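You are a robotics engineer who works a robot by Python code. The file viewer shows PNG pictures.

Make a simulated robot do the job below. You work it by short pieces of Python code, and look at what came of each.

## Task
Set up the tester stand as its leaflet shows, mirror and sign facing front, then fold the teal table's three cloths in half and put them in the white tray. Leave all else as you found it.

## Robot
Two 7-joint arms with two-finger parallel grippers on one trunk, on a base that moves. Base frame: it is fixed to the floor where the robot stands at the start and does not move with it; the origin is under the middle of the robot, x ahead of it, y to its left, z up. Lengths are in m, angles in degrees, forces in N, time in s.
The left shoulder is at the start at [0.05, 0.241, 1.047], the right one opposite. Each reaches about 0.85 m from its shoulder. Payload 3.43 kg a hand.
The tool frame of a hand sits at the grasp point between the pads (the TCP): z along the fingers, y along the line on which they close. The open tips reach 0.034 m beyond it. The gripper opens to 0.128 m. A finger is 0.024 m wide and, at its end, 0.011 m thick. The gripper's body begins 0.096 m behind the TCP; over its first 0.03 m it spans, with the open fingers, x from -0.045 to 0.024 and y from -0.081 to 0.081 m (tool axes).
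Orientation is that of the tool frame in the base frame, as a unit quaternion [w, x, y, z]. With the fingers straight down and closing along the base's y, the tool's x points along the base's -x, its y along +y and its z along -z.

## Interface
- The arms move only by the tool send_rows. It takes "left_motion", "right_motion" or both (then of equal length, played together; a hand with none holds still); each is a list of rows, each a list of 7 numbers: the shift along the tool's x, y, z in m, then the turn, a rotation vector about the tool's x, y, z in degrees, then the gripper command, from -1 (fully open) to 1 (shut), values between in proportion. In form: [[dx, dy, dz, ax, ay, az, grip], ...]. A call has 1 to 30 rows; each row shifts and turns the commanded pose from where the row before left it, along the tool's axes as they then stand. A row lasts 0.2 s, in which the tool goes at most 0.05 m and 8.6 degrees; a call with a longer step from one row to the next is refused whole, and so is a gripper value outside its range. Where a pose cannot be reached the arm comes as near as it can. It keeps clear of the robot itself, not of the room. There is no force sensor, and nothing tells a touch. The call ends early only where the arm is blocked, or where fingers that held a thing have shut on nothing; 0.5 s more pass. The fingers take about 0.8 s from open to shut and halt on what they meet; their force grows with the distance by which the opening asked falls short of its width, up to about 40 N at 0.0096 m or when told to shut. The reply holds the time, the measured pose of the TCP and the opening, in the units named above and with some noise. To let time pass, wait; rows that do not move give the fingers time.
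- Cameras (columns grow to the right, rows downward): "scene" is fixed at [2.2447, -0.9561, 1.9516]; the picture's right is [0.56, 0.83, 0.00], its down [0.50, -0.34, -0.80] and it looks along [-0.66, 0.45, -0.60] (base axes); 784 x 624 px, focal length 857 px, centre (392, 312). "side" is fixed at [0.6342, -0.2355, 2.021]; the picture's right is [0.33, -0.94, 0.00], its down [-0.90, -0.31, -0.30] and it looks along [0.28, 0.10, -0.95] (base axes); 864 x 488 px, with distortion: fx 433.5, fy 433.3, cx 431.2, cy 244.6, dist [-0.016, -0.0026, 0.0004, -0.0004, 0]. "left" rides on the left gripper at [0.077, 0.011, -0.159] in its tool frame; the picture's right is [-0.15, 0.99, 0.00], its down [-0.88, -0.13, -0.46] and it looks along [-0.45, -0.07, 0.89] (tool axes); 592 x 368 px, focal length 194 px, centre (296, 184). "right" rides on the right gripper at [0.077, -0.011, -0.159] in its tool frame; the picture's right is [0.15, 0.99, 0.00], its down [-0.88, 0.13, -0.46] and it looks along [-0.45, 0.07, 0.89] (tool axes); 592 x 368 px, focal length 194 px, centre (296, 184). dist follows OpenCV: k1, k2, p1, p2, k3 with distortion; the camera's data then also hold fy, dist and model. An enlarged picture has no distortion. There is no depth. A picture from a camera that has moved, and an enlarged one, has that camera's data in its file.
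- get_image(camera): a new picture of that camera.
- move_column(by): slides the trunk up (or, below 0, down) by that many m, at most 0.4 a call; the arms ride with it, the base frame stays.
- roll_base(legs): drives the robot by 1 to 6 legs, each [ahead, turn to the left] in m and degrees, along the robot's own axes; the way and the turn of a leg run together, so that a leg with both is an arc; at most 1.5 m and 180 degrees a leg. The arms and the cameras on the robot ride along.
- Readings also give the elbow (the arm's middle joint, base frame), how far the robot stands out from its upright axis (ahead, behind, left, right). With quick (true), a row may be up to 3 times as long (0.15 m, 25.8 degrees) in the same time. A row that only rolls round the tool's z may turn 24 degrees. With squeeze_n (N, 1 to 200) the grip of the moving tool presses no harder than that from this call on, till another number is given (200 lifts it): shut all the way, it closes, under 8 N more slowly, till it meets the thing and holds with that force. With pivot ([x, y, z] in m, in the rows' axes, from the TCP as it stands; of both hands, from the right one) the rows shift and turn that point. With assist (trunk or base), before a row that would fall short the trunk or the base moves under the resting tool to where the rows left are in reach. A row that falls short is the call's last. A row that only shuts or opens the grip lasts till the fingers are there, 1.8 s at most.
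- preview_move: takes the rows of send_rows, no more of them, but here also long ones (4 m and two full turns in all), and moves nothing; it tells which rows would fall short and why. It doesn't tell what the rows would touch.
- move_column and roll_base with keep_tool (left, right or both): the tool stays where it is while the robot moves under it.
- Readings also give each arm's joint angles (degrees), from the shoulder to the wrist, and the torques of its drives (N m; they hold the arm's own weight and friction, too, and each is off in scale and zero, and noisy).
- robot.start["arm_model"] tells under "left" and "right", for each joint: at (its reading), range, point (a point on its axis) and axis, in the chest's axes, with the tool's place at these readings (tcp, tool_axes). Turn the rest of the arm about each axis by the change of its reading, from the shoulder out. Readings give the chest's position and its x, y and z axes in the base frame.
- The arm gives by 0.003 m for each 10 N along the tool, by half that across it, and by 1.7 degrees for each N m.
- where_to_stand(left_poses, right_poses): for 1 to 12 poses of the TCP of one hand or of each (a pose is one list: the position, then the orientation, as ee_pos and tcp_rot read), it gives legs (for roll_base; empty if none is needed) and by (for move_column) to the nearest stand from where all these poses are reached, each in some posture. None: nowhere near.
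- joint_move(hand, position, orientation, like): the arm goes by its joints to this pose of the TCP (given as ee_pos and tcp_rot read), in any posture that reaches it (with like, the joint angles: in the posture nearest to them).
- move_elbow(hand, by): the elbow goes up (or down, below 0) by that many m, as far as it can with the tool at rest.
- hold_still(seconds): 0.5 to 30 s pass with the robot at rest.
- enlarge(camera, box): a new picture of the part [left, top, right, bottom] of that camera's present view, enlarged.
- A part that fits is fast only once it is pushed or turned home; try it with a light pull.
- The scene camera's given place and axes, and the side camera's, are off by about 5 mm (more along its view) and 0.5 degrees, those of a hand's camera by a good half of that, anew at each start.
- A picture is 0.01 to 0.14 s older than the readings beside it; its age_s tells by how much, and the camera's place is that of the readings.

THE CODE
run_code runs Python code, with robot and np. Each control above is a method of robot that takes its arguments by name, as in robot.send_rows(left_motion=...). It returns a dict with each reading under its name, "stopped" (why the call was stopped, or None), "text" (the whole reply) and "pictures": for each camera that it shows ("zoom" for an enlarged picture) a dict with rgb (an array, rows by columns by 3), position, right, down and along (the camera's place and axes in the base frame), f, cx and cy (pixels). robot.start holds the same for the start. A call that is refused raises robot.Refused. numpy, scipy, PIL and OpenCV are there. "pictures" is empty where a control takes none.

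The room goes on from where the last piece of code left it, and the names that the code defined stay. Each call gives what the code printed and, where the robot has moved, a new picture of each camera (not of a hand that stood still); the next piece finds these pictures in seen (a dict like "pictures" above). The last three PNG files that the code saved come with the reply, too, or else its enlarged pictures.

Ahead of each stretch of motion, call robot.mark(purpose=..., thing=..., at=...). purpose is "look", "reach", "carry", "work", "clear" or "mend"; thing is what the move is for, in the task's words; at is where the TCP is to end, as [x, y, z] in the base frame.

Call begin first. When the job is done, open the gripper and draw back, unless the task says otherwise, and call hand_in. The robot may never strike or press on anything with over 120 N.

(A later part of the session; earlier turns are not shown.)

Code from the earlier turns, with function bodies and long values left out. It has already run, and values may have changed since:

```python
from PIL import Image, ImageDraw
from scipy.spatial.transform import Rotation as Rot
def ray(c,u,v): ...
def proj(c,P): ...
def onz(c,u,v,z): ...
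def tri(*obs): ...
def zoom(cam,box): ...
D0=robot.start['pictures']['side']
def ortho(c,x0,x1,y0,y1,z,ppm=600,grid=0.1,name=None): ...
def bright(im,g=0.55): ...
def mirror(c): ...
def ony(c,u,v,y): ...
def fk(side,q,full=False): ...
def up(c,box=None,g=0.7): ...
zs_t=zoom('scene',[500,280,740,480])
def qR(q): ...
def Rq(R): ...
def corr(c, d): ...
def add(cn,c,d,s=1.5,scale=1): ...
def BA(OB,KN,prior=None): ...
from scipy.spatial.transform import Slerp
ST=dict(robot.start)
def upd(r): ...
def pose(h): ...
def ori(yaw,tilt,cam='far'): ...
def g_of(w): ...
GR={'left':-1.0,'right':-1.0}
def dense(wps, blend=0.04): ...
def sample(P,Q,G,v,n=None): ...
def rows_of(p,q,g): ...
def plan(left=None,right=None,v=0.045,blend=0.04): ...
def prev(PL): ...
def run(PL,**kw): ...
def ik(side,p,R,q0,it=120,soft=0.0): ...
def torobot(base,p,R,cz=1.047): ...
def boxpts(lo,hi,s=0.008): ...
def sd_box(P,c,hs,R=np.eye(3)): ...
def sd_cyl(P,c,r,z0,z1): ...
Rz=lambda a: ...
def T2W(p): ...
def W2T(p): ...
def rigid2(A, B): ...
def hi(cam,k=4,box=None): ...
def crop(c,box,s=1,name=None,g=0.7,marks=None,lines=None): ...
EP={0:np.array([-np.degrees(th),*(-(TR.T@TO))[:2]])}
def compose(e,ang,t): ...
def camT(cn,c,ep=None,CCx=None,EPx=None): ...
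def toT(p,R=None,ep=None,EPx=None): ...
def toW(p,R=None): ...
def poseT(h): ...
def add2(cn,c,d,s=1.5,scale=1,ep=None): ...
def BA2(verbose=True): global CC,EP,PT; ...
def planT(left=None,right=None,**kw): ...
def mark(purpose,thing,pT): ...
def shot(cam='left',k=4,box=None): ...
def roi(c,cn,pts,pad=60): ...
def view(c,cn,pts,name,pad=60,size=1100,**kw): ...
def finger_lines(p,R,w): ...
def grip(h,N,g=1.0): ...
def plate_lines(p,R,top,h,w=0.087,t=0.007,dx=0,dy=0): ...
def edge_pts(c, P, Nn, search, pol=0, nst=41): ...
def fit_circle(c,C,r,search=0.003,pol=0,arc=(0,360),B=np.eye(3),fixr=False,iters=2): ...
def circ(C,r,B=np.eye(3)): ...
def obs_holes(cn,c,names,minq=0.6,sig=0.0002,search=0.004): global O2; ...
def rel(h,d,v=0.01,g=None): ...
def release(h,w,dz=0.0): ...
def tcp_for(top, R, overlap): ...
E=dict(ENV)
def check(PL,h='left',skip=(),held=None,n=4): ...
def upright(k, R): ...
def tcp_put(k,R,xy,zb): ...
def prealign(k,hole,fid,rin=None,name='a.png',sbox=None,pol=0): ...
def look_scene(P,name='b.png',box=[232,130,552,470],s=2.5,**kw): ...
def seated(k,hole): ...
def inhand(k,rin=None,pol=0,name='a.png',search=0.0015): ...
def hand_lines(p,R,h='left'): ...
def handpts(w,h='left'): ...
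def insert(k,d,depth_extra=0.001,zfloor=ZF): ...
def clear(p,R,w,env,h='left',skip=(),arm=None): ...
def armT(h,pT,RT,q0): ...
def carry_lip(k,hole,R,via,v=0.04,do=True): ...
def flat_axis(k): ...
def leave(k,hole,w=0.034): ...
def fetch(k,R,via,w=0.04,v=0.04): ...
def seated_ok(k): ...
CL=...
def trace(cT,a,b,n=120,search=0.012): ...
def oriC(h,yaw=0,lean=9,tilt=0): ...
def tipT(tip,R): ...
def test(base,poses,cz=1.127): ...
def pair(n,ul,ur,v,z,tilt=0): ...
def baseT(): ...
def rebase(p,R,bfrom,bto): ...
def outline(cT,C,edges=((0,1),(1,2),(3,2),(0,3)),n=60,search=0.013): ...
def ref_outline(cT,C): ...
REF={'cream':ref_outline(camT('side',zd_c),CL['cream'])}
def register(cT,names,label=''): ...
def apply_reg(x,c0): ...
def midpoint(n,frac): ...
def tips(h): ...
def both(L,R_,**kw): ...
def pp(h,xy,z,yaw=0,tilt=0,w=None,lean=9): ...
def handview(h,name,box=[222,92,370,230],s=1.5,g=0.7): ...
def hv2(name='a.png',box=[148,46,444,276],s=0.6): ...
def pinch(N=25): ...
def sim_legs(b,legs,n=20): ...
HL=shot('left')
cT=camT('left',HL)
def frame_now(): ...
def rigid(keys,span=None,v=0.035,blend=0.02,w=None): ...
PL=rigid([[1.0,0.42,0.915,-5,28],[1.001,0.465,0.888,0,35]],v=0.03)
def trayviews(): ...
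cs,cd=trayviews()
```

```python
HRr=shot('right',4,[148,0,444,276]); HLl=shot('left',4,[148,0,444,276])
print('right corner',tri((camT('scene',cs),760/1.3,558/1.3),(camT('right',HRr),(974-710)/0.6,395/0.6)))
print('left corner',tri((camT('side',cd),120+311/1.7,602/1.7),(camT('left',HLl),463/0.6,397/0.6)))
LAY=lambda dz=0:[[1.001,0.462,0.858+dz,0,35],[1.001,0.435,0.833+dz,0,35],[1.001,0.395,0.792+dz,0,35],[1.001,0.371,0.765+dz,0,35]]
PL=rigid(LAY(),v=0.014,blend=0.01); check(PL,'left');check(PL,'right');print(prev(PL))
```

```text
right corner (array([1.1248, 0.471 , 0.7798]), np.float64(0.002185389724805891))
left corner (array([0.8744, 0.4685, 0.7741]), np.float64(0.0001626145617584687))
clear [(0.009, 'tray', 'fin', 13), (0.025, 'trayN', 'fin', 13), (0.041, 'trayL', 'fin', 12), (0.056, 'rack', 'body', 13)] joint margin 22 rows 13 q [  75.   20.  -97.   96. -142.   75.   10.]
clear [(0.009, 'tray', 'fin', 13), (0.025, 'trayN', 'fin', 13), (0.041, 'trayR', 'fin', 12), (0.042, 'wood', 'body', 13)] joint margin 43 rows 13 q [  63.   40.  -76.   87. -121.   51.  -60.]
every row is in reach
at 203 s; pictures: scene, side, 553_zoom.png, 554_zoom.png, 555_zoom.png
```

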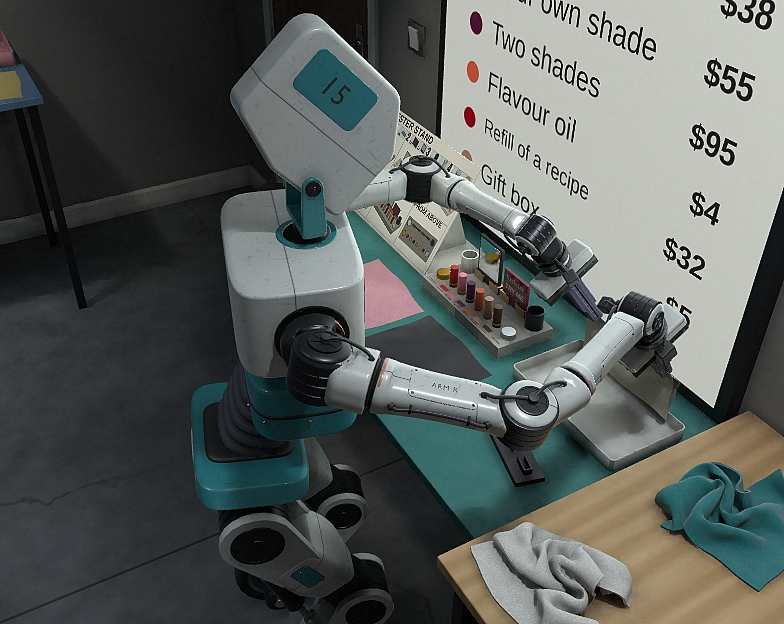

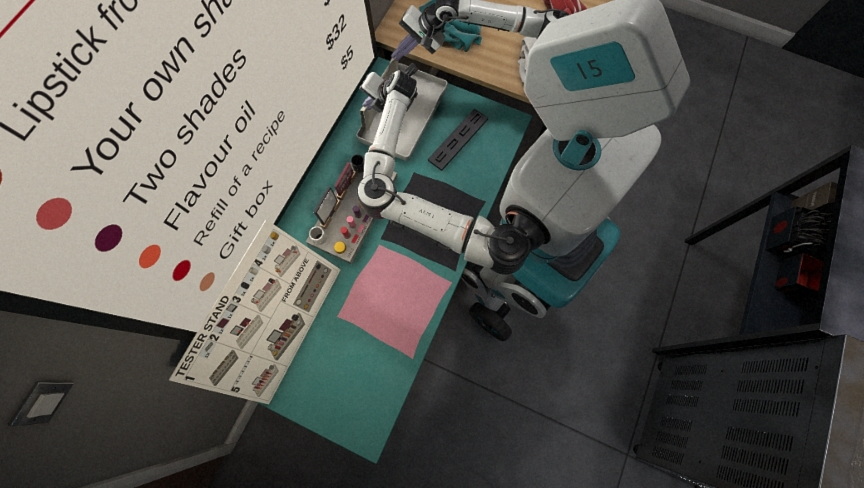

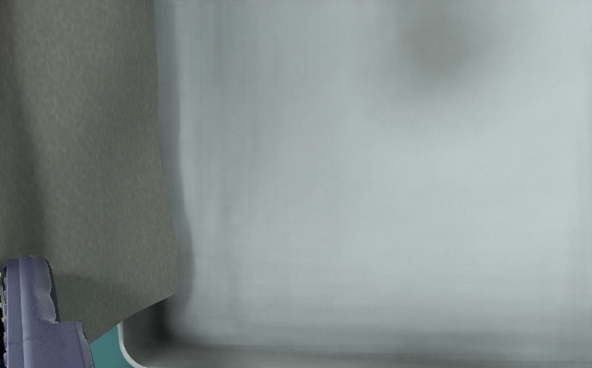

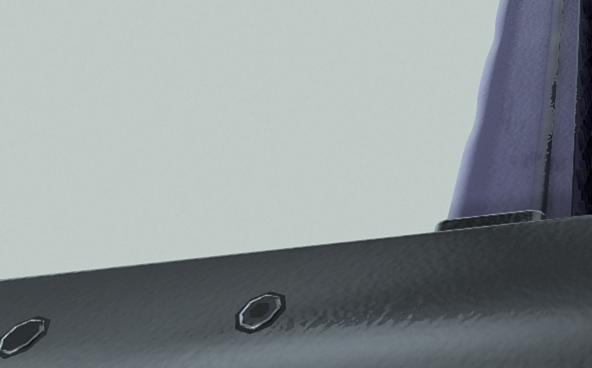

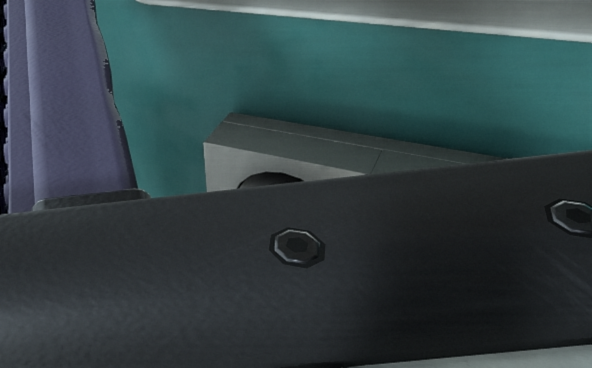

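```python
LAY=lambda dz=0,ve=0.364:[[1.001,0.464,0.863+dz,0,35],[1.001,0.435,0.842+dz,0,35],[1.001,0.392,0.798+dz,0,35],[1.001,ve,0.7645+dz,0,35]]
PL=rigid(LAY(),v=0.014,blend=0.008); check(PL,'left');check(PL,'right')
run(PL); print(frame_now())
cs,cd=trayviews(); hv2('c.png',box=[148,0,444,276],s=0.6)
```

```text
clear [(0.009, 'tray', 'fin', 14), (0.019, 'trayN', 'fin', 14), (0.041, 'trayL', 'fin', 13), (0.055, 'rack', 'body', 14)] joint margin 21 rows 14 q [  75.   20.  -97.   97. -143.   76.   11.]
clear [(0.009, 'tray', 'fin', 14), (0.019, 'trayN', 'fin', 14), (0.041, 'trayR', 'fin', 13), (0.042, 'wood', 'body', 13)] joint margin 43 rows 14 q [  63.   41.  -76.   89. -121.   51.  -59.]
left n 14 err mm [ 0.6 -1.   0.7] deg [-0.3   0.22  0.26] w 0.002 q [74.6, 19.8, -97.0, 96.6, -142.4, 76.4, 10.9] chest z 1.1244
right n 14 err mm [-0.3  0.5  0.1] deg [-0.01  0.24 -0.09] w 0.002 q [62.4, 40.6, -75.5, 88.5, -121.0, 50.5, -59.1] chest z 1.1244
(array([ 1.001 ,  0.3637,  0.7648,  0.4791, 34.8583]), np.float64(0.19609033808222445))
at 207 s; pictures: scene, right, left, side, a.png, b.png, c.png
```

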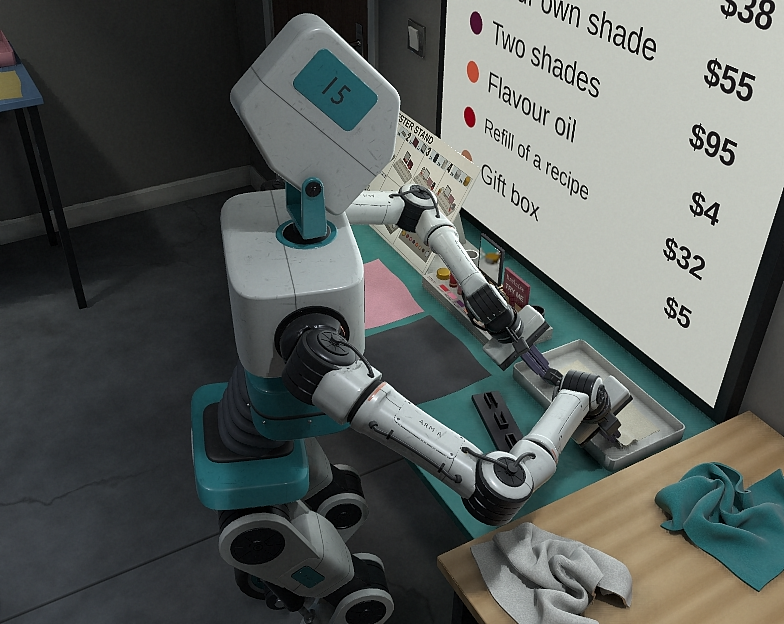

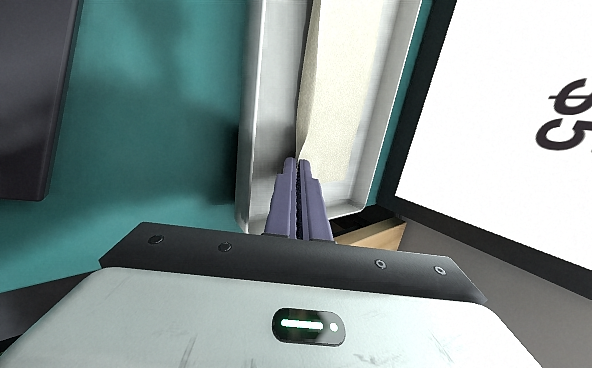

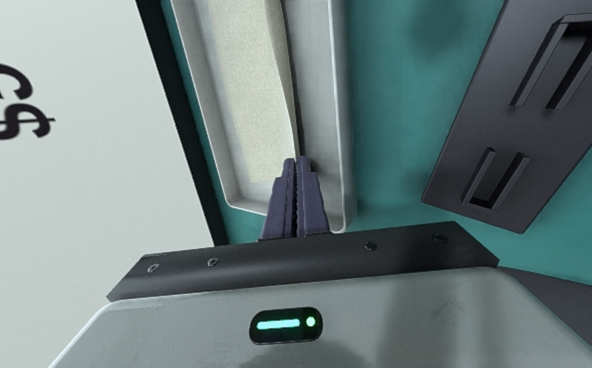

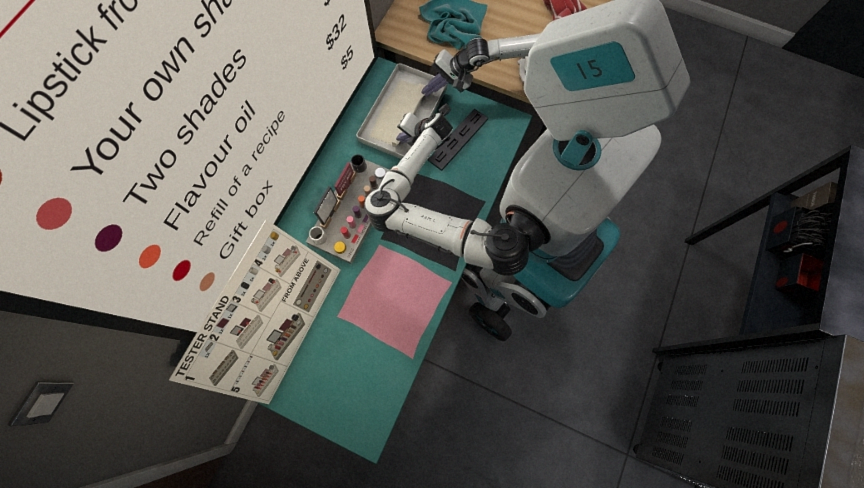

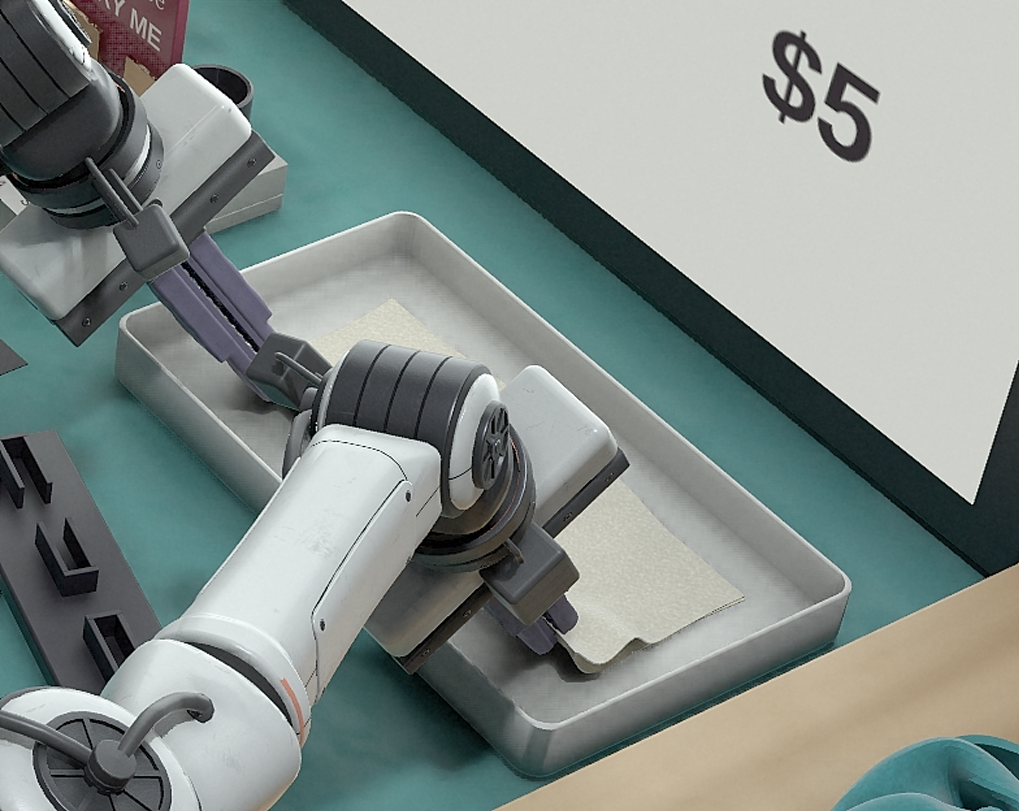

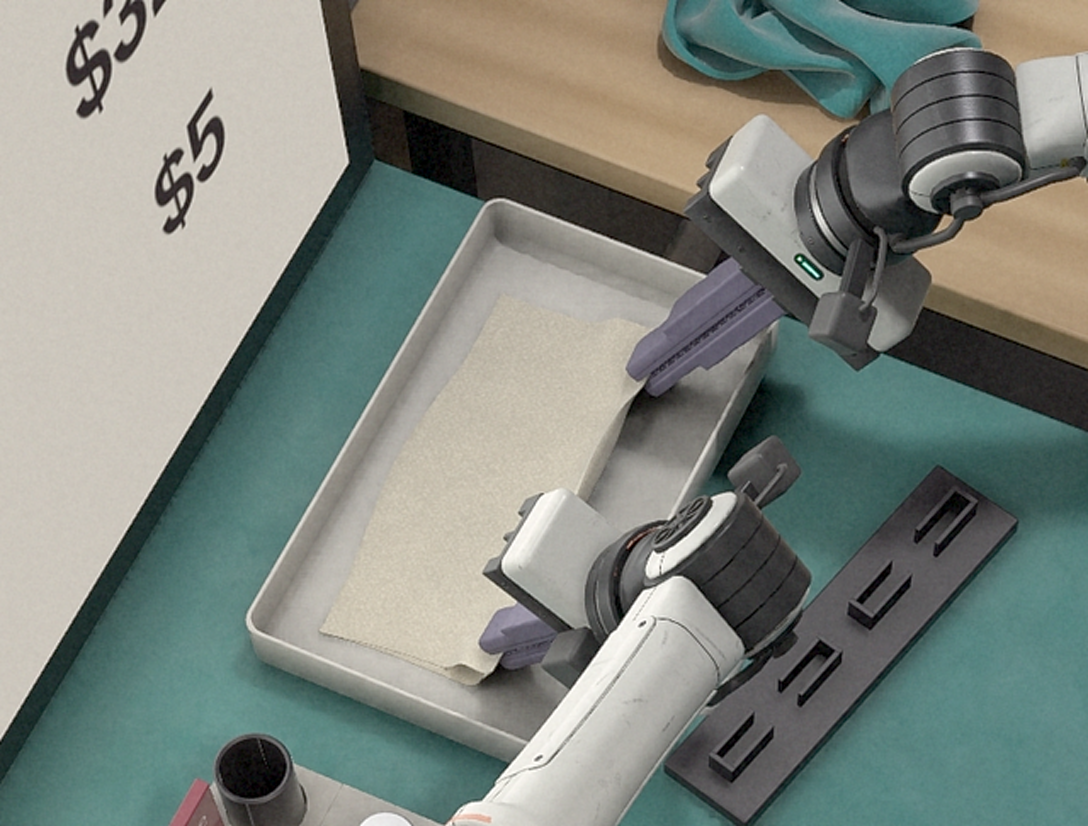

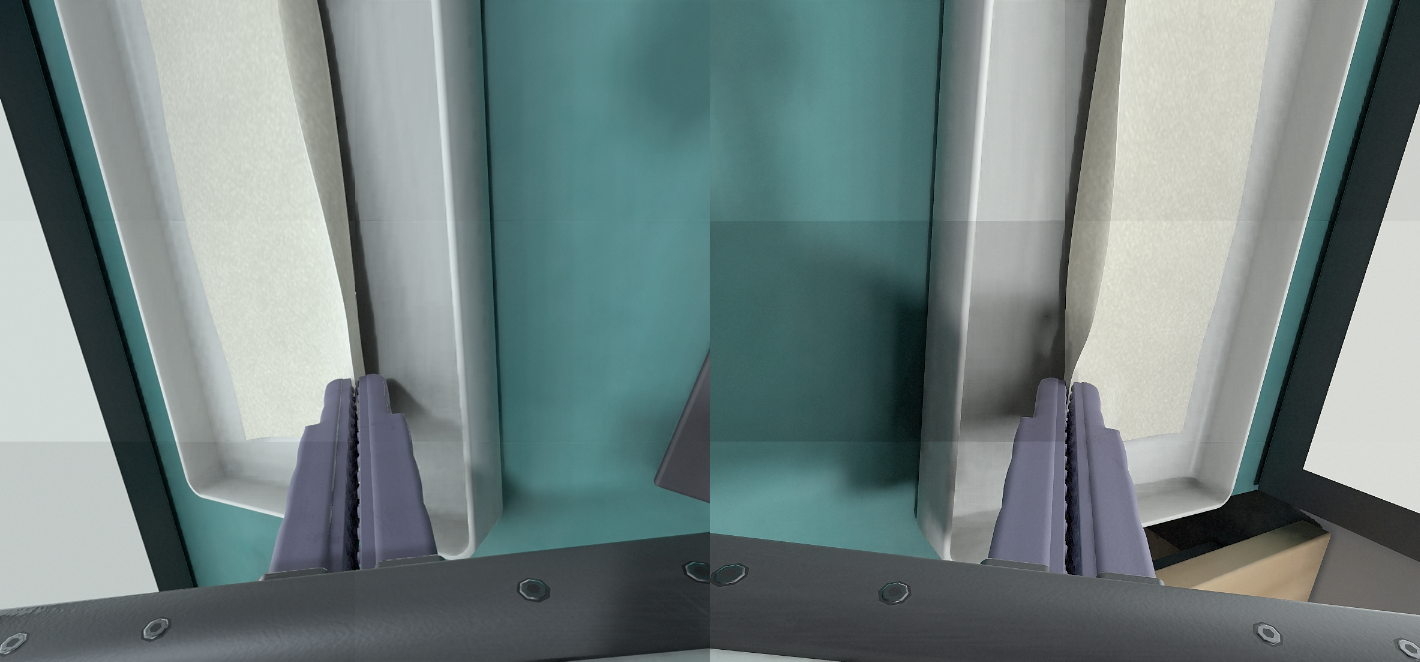

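```python
def open2(w):
    rows=[[0,0,0,0,0,0,g_of(w)]]; upd(robot.send_rows(left_motion=rows,right_motion=rows)); GR['left']=GR['right']=g_of(w)
    print(ST['left_gripper_width'],ST['right_gripper_width'])
mark('clear','cream cloth',[0.90,0.31,0.87])
open2(0.02)
f,sp_=frame_now()
PL=rigid([[f[0],f[1]-0.018,f[2]+0.02,0,35],[f[0],f[1]-0.045,f[2]+0.075,0,28]],v=0.022,blend=0.008); check(PL,'left');check(PL,'right')
run(PL)
cs,cd=trayviews()
```

```text
0.02 0.02
clear [(0.004, 'tray', 'fin', 0), (0.009, 'trayN', 'fin', 1), (0.04, 'trayL', 'fin', 0), (0.057, 'rack', 'body', 0)] joint margin 22 rows 6 q [  81.   21.  -89.  105. -128.   86.    9.]
clear [(0.004, 'tray', 'fin', 0), (0.009, 'trayN', 'fin', 1), (0.04, 'trayR', 'fin', 0), (0.042, 'wood', 'body', 0)] joint margin 43 rows 6 q [  71.   46.  -73.   99. -111.   67.  -57.]
left n 6 err mm [-0.9 -0.1 -0.6] deg [ 0.43 -0.08 -0.38] w 0.02 q [80.9, 21.5, -89.2, 105.7, -128.4, 85.8, 9.3] chest z 1.1244
right n 6 err mm [ 0.6 -0.3 -0.3] deg [ 0.19 -0.32  0.11] w 0.02 q [70.3, 45.6, -72.5, 98.9, -111.4, 66.9, -57.2] chest z 1.1244
at 209 s; pictures: scene, right, left, side, a.png, b.png
```

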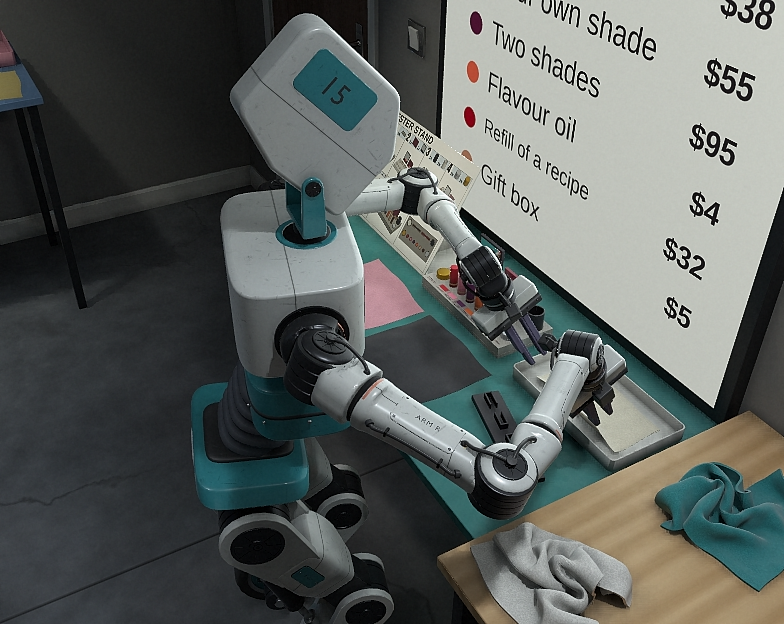

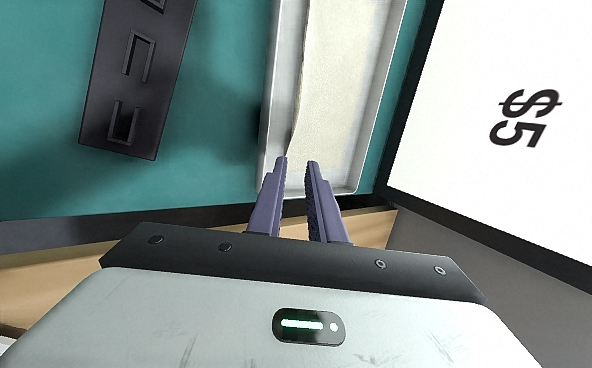

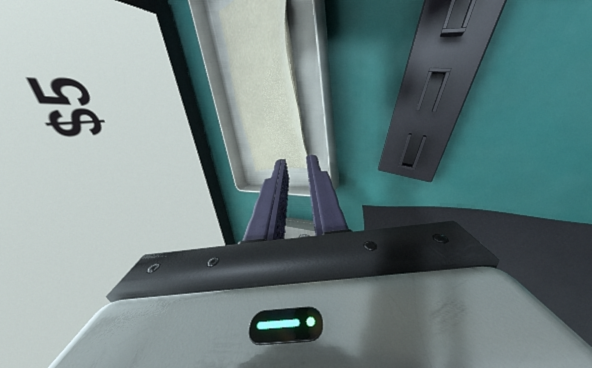

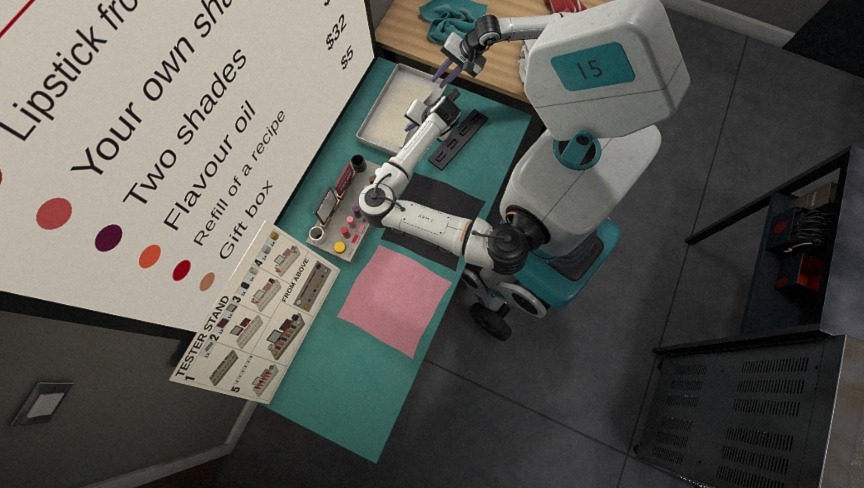

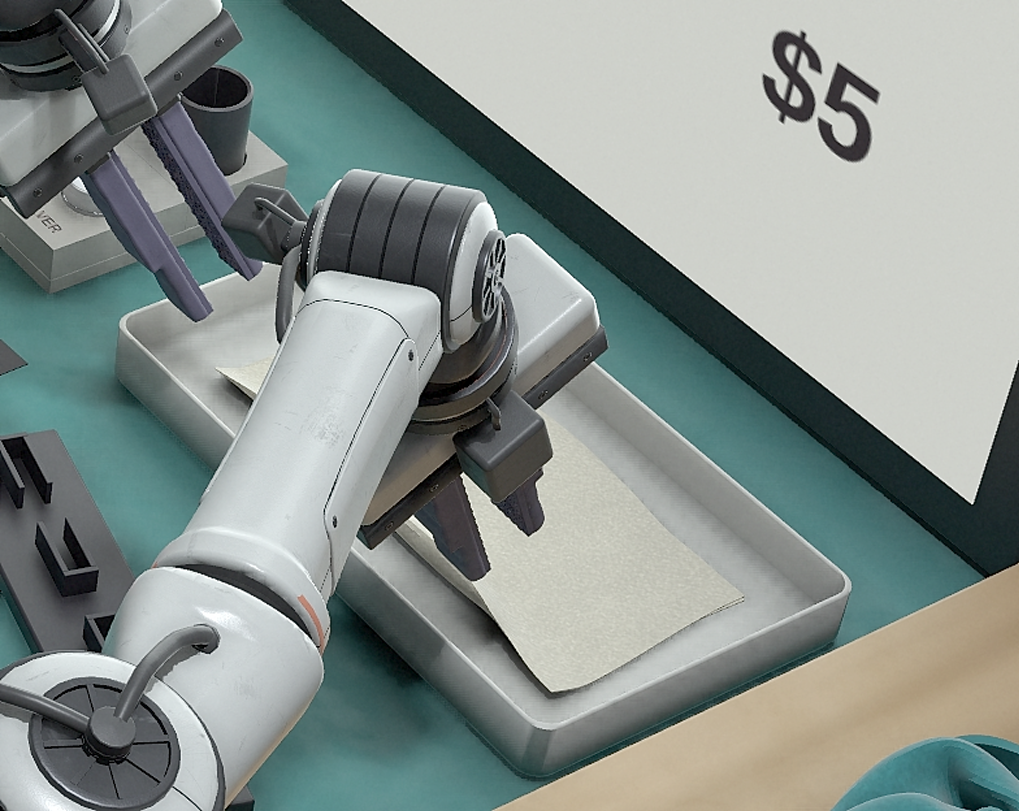

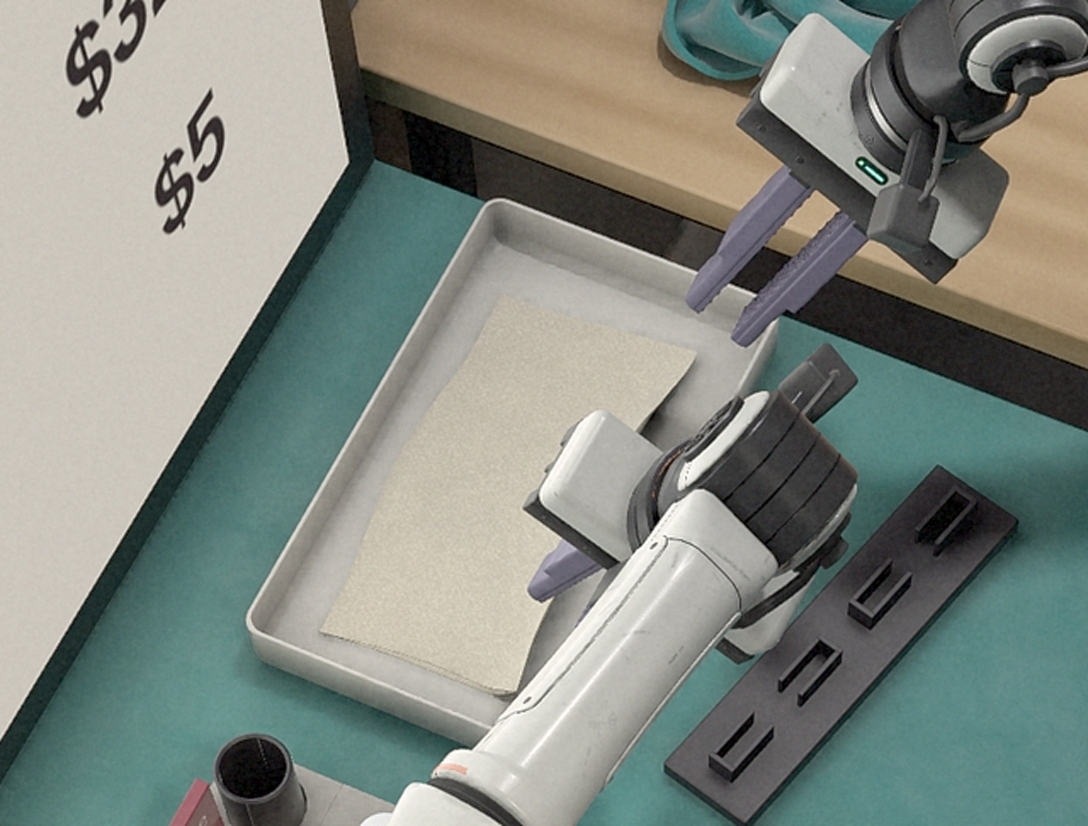

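```python
mark('reach','pink cloth',[0.323,0.155,0.78])
PL=rigid([[0.88,0.25,0.875,-12,8],[0.73,0.245,0.875,-24,0]],span=0.2,v=0.04,blend=0.02,w=0.048); check(PL,'left');check(PL,'right'); t_=prev(PL); print(t_)
assert t_.startswith('every')
run(PL)
r=upd(robot.roll_base(legs=[[0,35]])); print(r.get('stopped'),baseT())
EP[5]=EP[4].copy(); CUR=5
HL=shot('left')
apply_reg(*register(camT('left',HL),['pink','black'],'left')); register(camT('left',HL),['pink','black'],'left'); print(baseT(),frame_now())
cs,cd=trayviews()
ortho(camT('side',cd),0.82,1.18,0.28,0.52,0.749,ppm=2500,grid=0.02,name='c.png');
```

```text
clear [(0.05, 'trayN', 'fin', 0), (0.053, 'coral', 'fin', 9), (0.058, 'nude', 'fin', 8), (0.063, 'cocoa', 'fin', 6)] joint margin 24 rows 9 q [ 82.  65. -77. 110. -84.  91. -52.]
clear [(0.05, 'trayN', 'fin', 0), (0.068, 'trayR', 'fin', 0), (0.08, 'wood', 'body', 0), (0.081, 'tray', 'fin', 0)] joint margin 19 rows 9 q [  79.    6.  -75.   96. -101.   96.    5.]
every row is in reach
left n 9 err mm [-0.6 -0.6  0.2] deg [-0.17 -0.52  0.13] w 0.0481 q [81.2, 65.4, -76.0, 110.0, -83.9, 91.0, -52.6] chest z 1.1242
right n 9 err mm [-0.9  0.4  0.5] deg [ 0.01 -0.15  0.26] w 0.0481 q [79.2, 5.5, -75.4, 95.6, -100.4, 95.4, 4.5] chest z 1.1242
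None [  0.7847  -0.1964 108.5387]
left yaw -0.38 shift mm [2.3 2.8] about [0.453 0.144] inliers 250/302
left yaw 0.00 shift mm [ 0. -0.] about [0.455 0.146] inliers 251/304
[  0.7848  -0.1958 108.1632] (array([ 0.4892,  0.1359,  0.8754, 10.6503, -0.1236]), np.float64(0.19934382832387035))
at 213 s; pictures: scene, right, left, side, a.png, b.png, c.png
```

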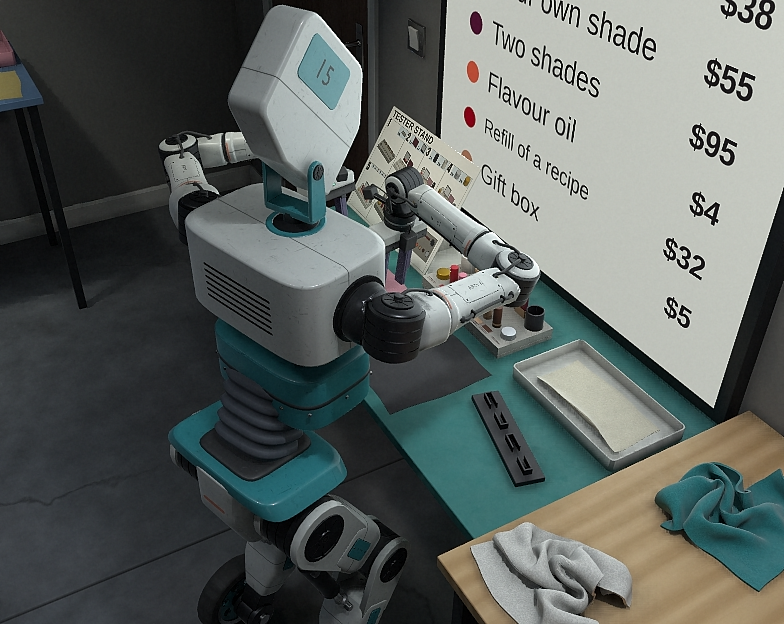

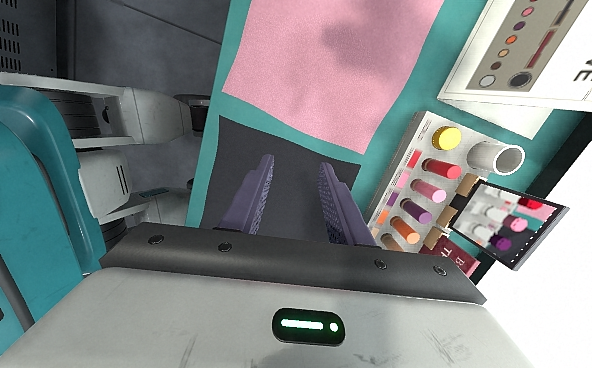

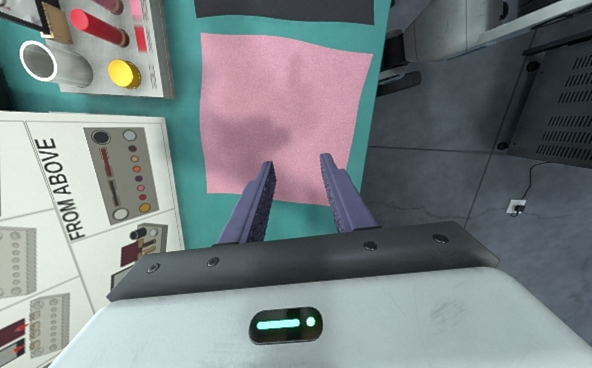

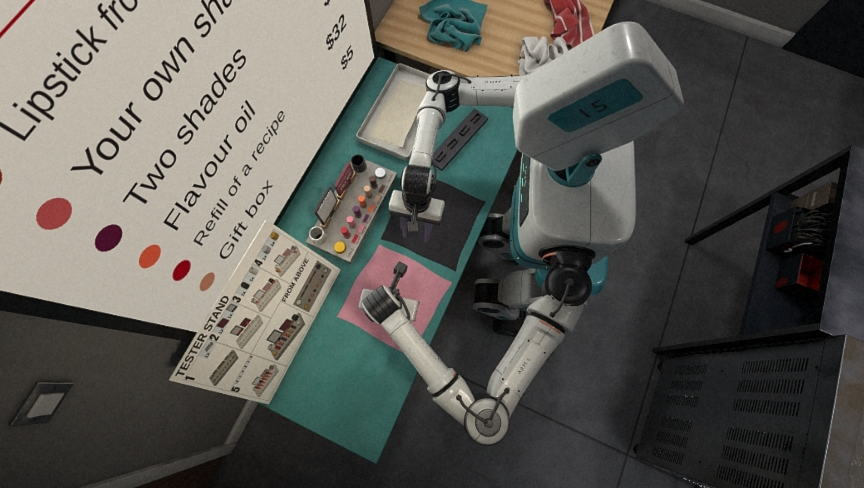

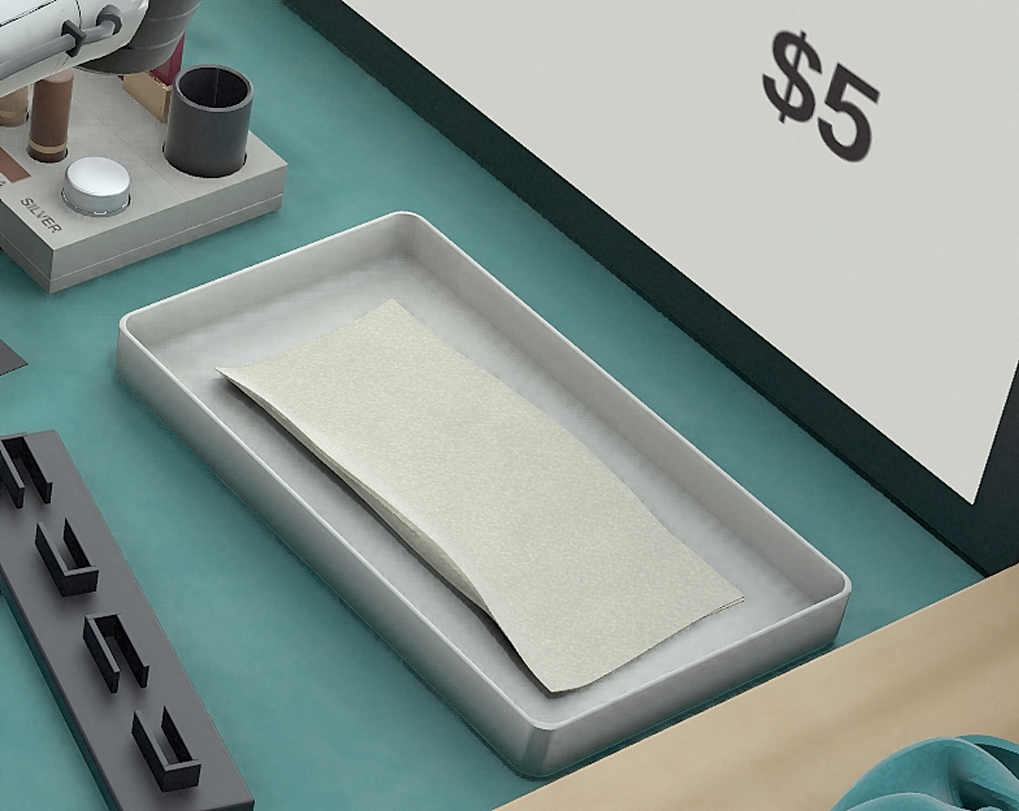

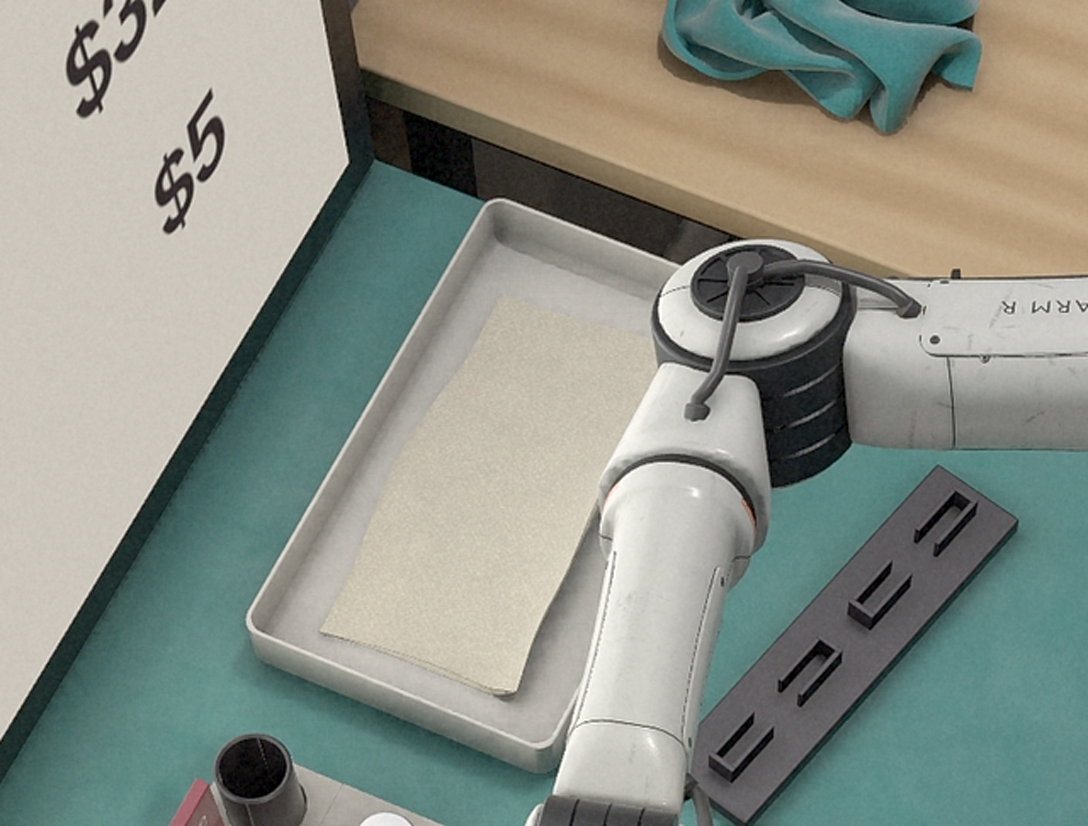

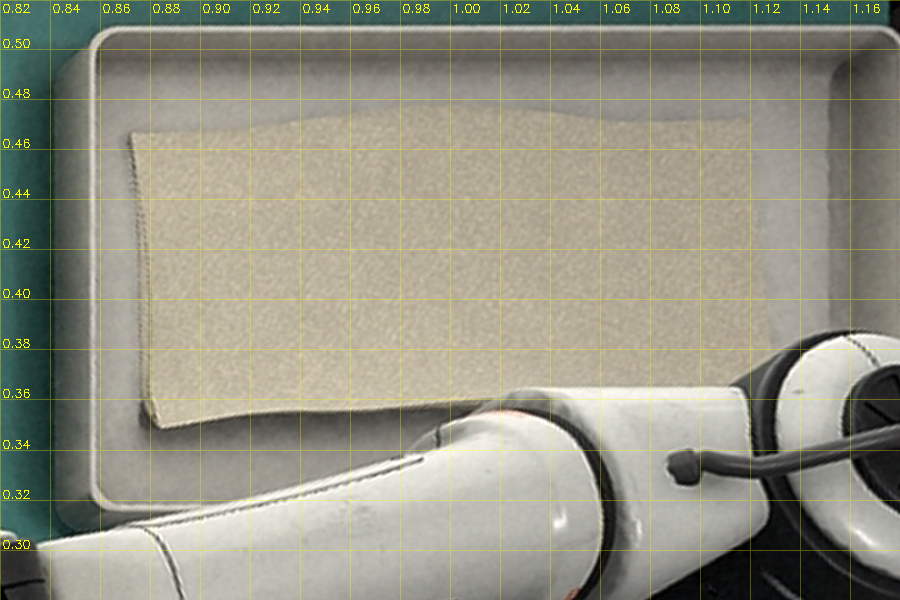

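```python
import inspect
print(frame_now(), baseT())
```

```text
(array([ 0.4892,  0.1359,  0.8754, 10.6503, -0.1236]), np.float64(0.19934382832387035)) [  0.7848  -0.1958 108.1632]
at 213 s; pictures: none, as the robot has not moved
```

```python
HL=shot('left')
x,c0=register(camT('left',HL),['pink'],'left')
im=ortho(camT('left',HL),0.2,0.9,-0.05,0.5,0.745,ppm=1200,name='a.png')
s=robot.get_image(camera='scene')['pictures']['scene']; Image.fromarray(s['rgb']).save('b.png')
print(midpoint('pink',0.5))
print(CL['pink'])
```

```text
left yaw 0.05 shift mm [-0.2  0. ] about [0.422 0.149] inliers 203/238
(array([0.4195, 0.1545]), array([0.015 , 0.2532]))
[[0.287 0.027]
 [0.302 0.28 ]
 [0.551 0.268]
 [0.536 0.015]]
at 213 s; pictures: a.png, b.png
```

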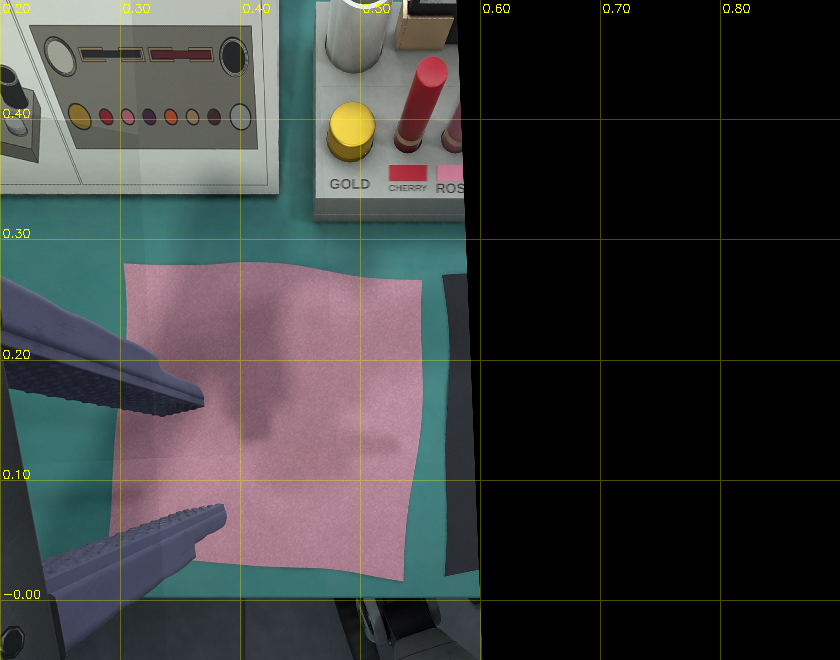

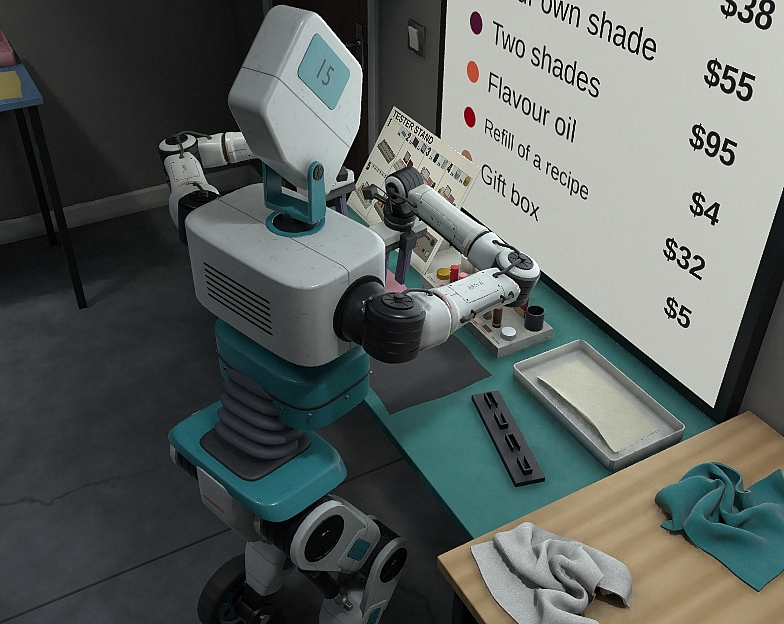

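```python
pl=(0.3235,0.155); pr=(0.522,0.143); yaw=-3.4
PL=both([pp('left',pl,0.79,yaw),pp('left',pl,0.752,yaw)],[pp('right',pr,0.79,yaw),pp('right',pr,0.752,yaw)],v=0.03,blend=0.02)
check(PL,'left');check(PL,'right');print(prev(PL))
print(list(E.keys()))
```

```text
clear [(0.135, 'leaf', 'fin', 7), (0.145, 'prop', 'body', 6), (0.173, 'stand', 'fin', 6), (0.207, 'gold', 'fin', 6)] joint margin 24 rows 7 q [ 71.  58. -82.  87. -91.  80. -84.]
clear [(0.13, 'stand', 'fin', 7), (0.146, 'cherry', 'body', 7), (0.147, 'rose', 'body', 7), (0.15, 'plum', 'body', 7)] joint margin 17 rows 7 q [  69.   -6.  -86.   79. -114.   83.   15.]
every row is in reach
['wall', 'leaf', 'stand', 'tray', 'mirror', 'sign', 'rack', 'white', 'black', 'silver', 'gold', 'rose', 'cocoa', 'coral', 'plum', 'cherry', 'nude', 'prop', 'trayN', 'trayF', 'trayL', 'trayR', 'wood']
at 213 s; pictures: scene, side
```

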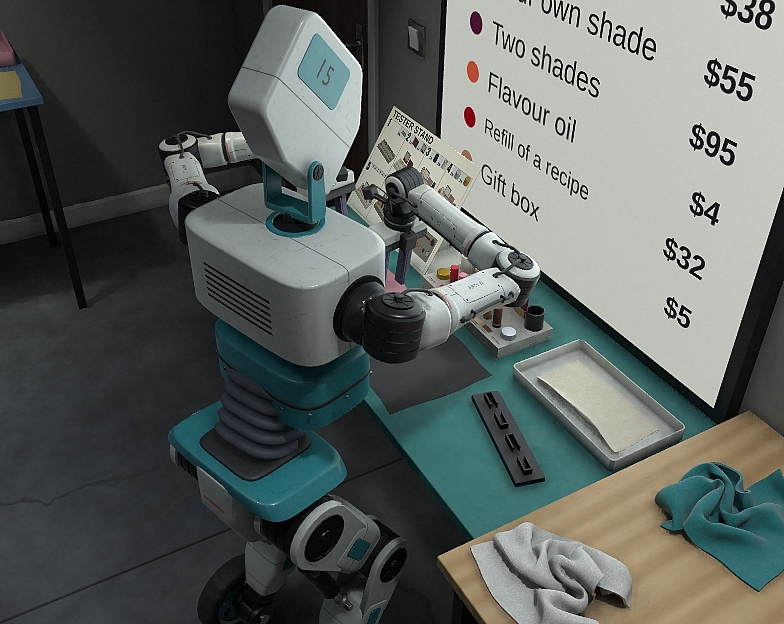

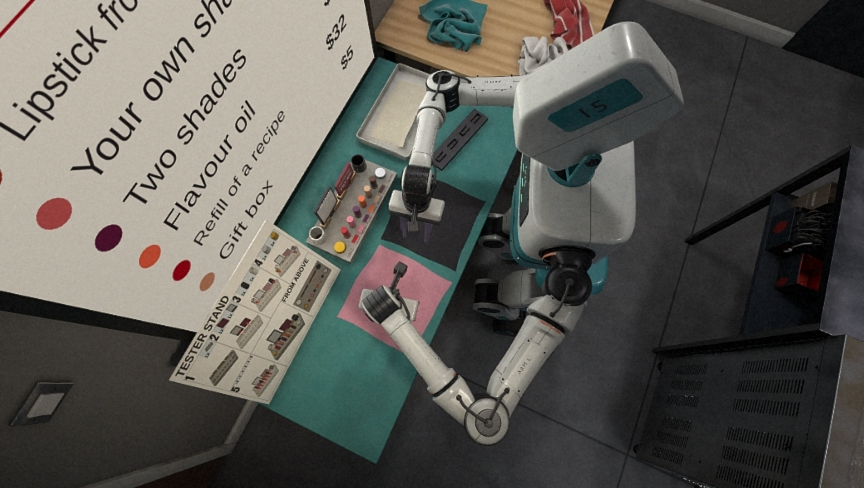

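```python
mark('reach','pink cloth',np.array([0.4228,0.149,0.779]))
run(PL)
PL=both([pp('left',pl,0.7452,yaw)],[pp('right',pr,0.7452,yaw)],v=0.004,blend=0)
run(PL)
print(tips('left'),tips('right'))
hv2('a.png')
```

```text
left n 7 err mm [-0.4 -0.3 -0.7] deg [-0.18 -0.07  0.09] w 0.0481 q [69.9, 57.9, -80.5, 86.4, -90.9, 80.9, -84.4] chest z 1.1242
right n 7 err mm [-0.5  0.3 -0.7] deg [ 0.15  0.07 -0.25] w 0.0481 q [69.4, -5.6, -86.4, 79.4, -113.8, 82.7, 15.9] chest z 1.1242
left n 3 err mm [0.1 0.  2.2] deg [-0.05  0.15  0.1 ] w 0.0481 q [69.4, 57.8, -80.6, 86.3, -91.4, 80.3, -84.2] chest z 1.1243
right n 3 err mm [-0.2 -0.1  2.5] deg [-0.06 -0.15  0.22] w 0.0481 q [69.1, -5.8, -86.7, 78.8, -113.7, 82.5, 15.1] chest z 1.1243
[0.3235 0.155  0.7474] [0.5219 0.1429 0.7477]
at 216 s; pictures: scene, right, left, side, a.png
```

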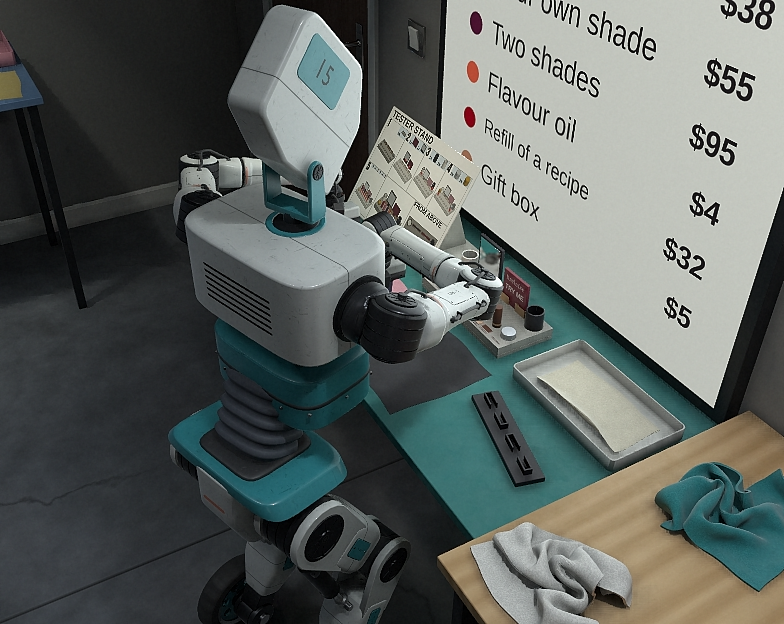

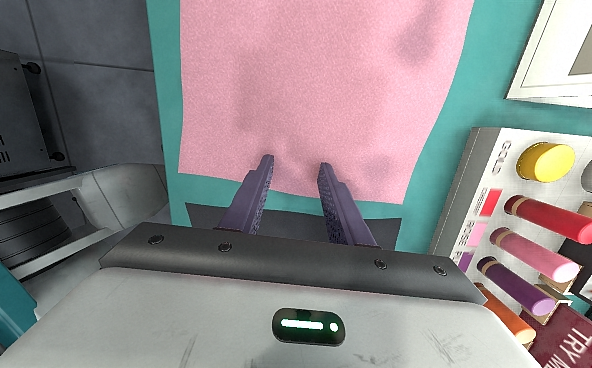

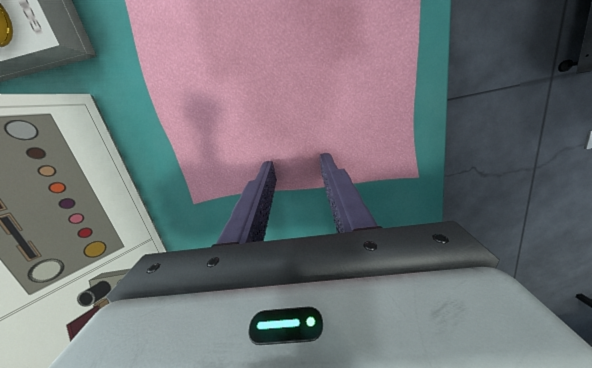

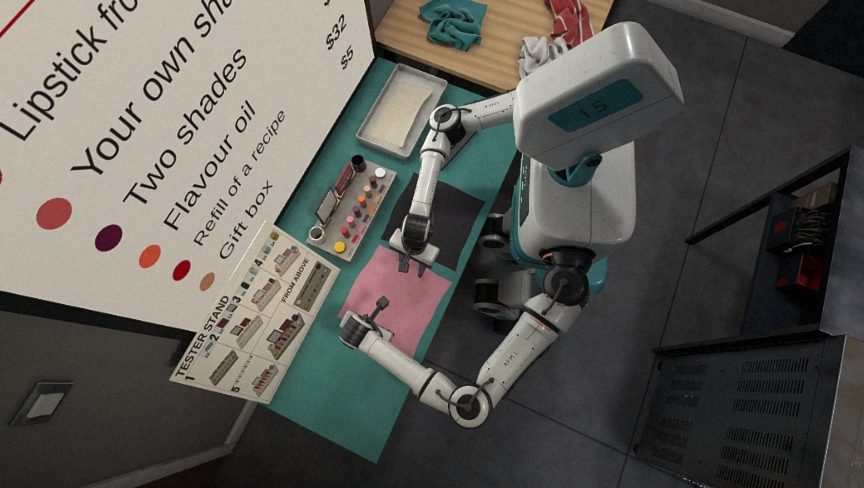

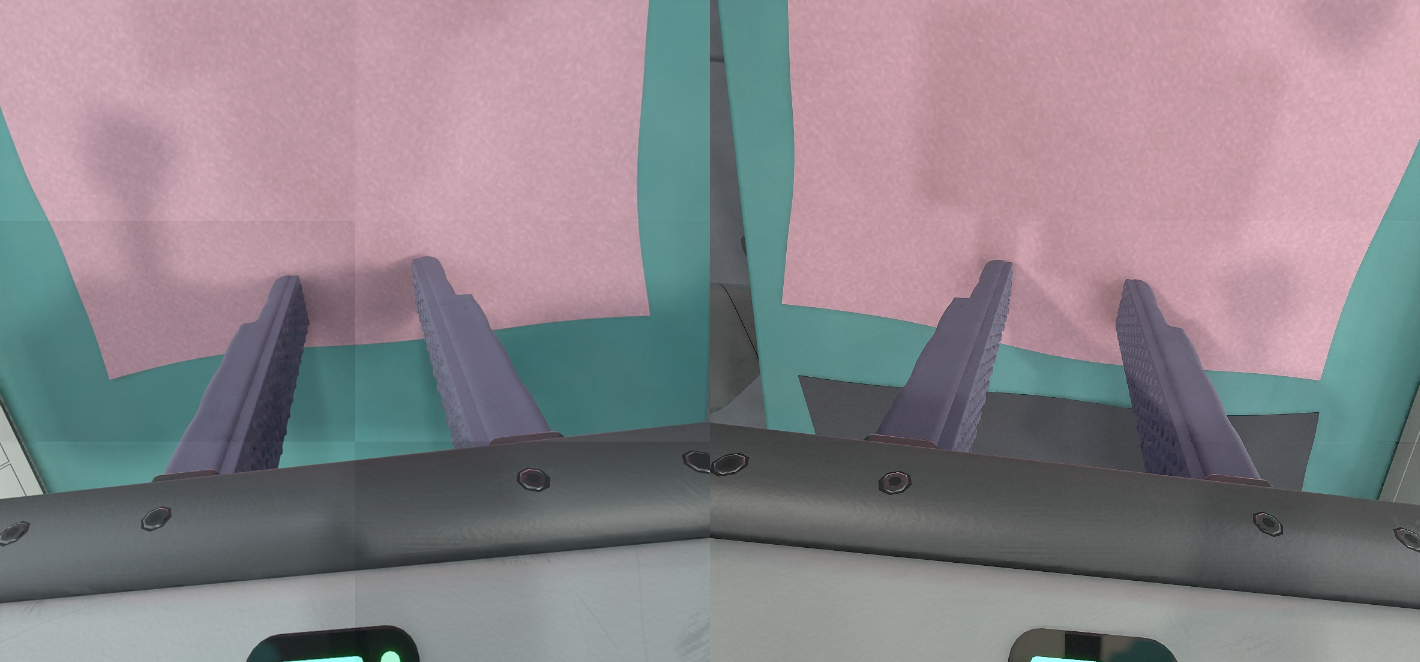

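```python
mark('work','pink cloth',np.array([0.4228,0.149,0.779]))
pinch()
hv2('a.png')
```

```text
widths 0.002 0.002 t 220.2 [0.3239 0.1554 0.7475] [0.5217 0.1427 0.748 ]
at 220 s; pictures: scene, right, left, side, a.png
```

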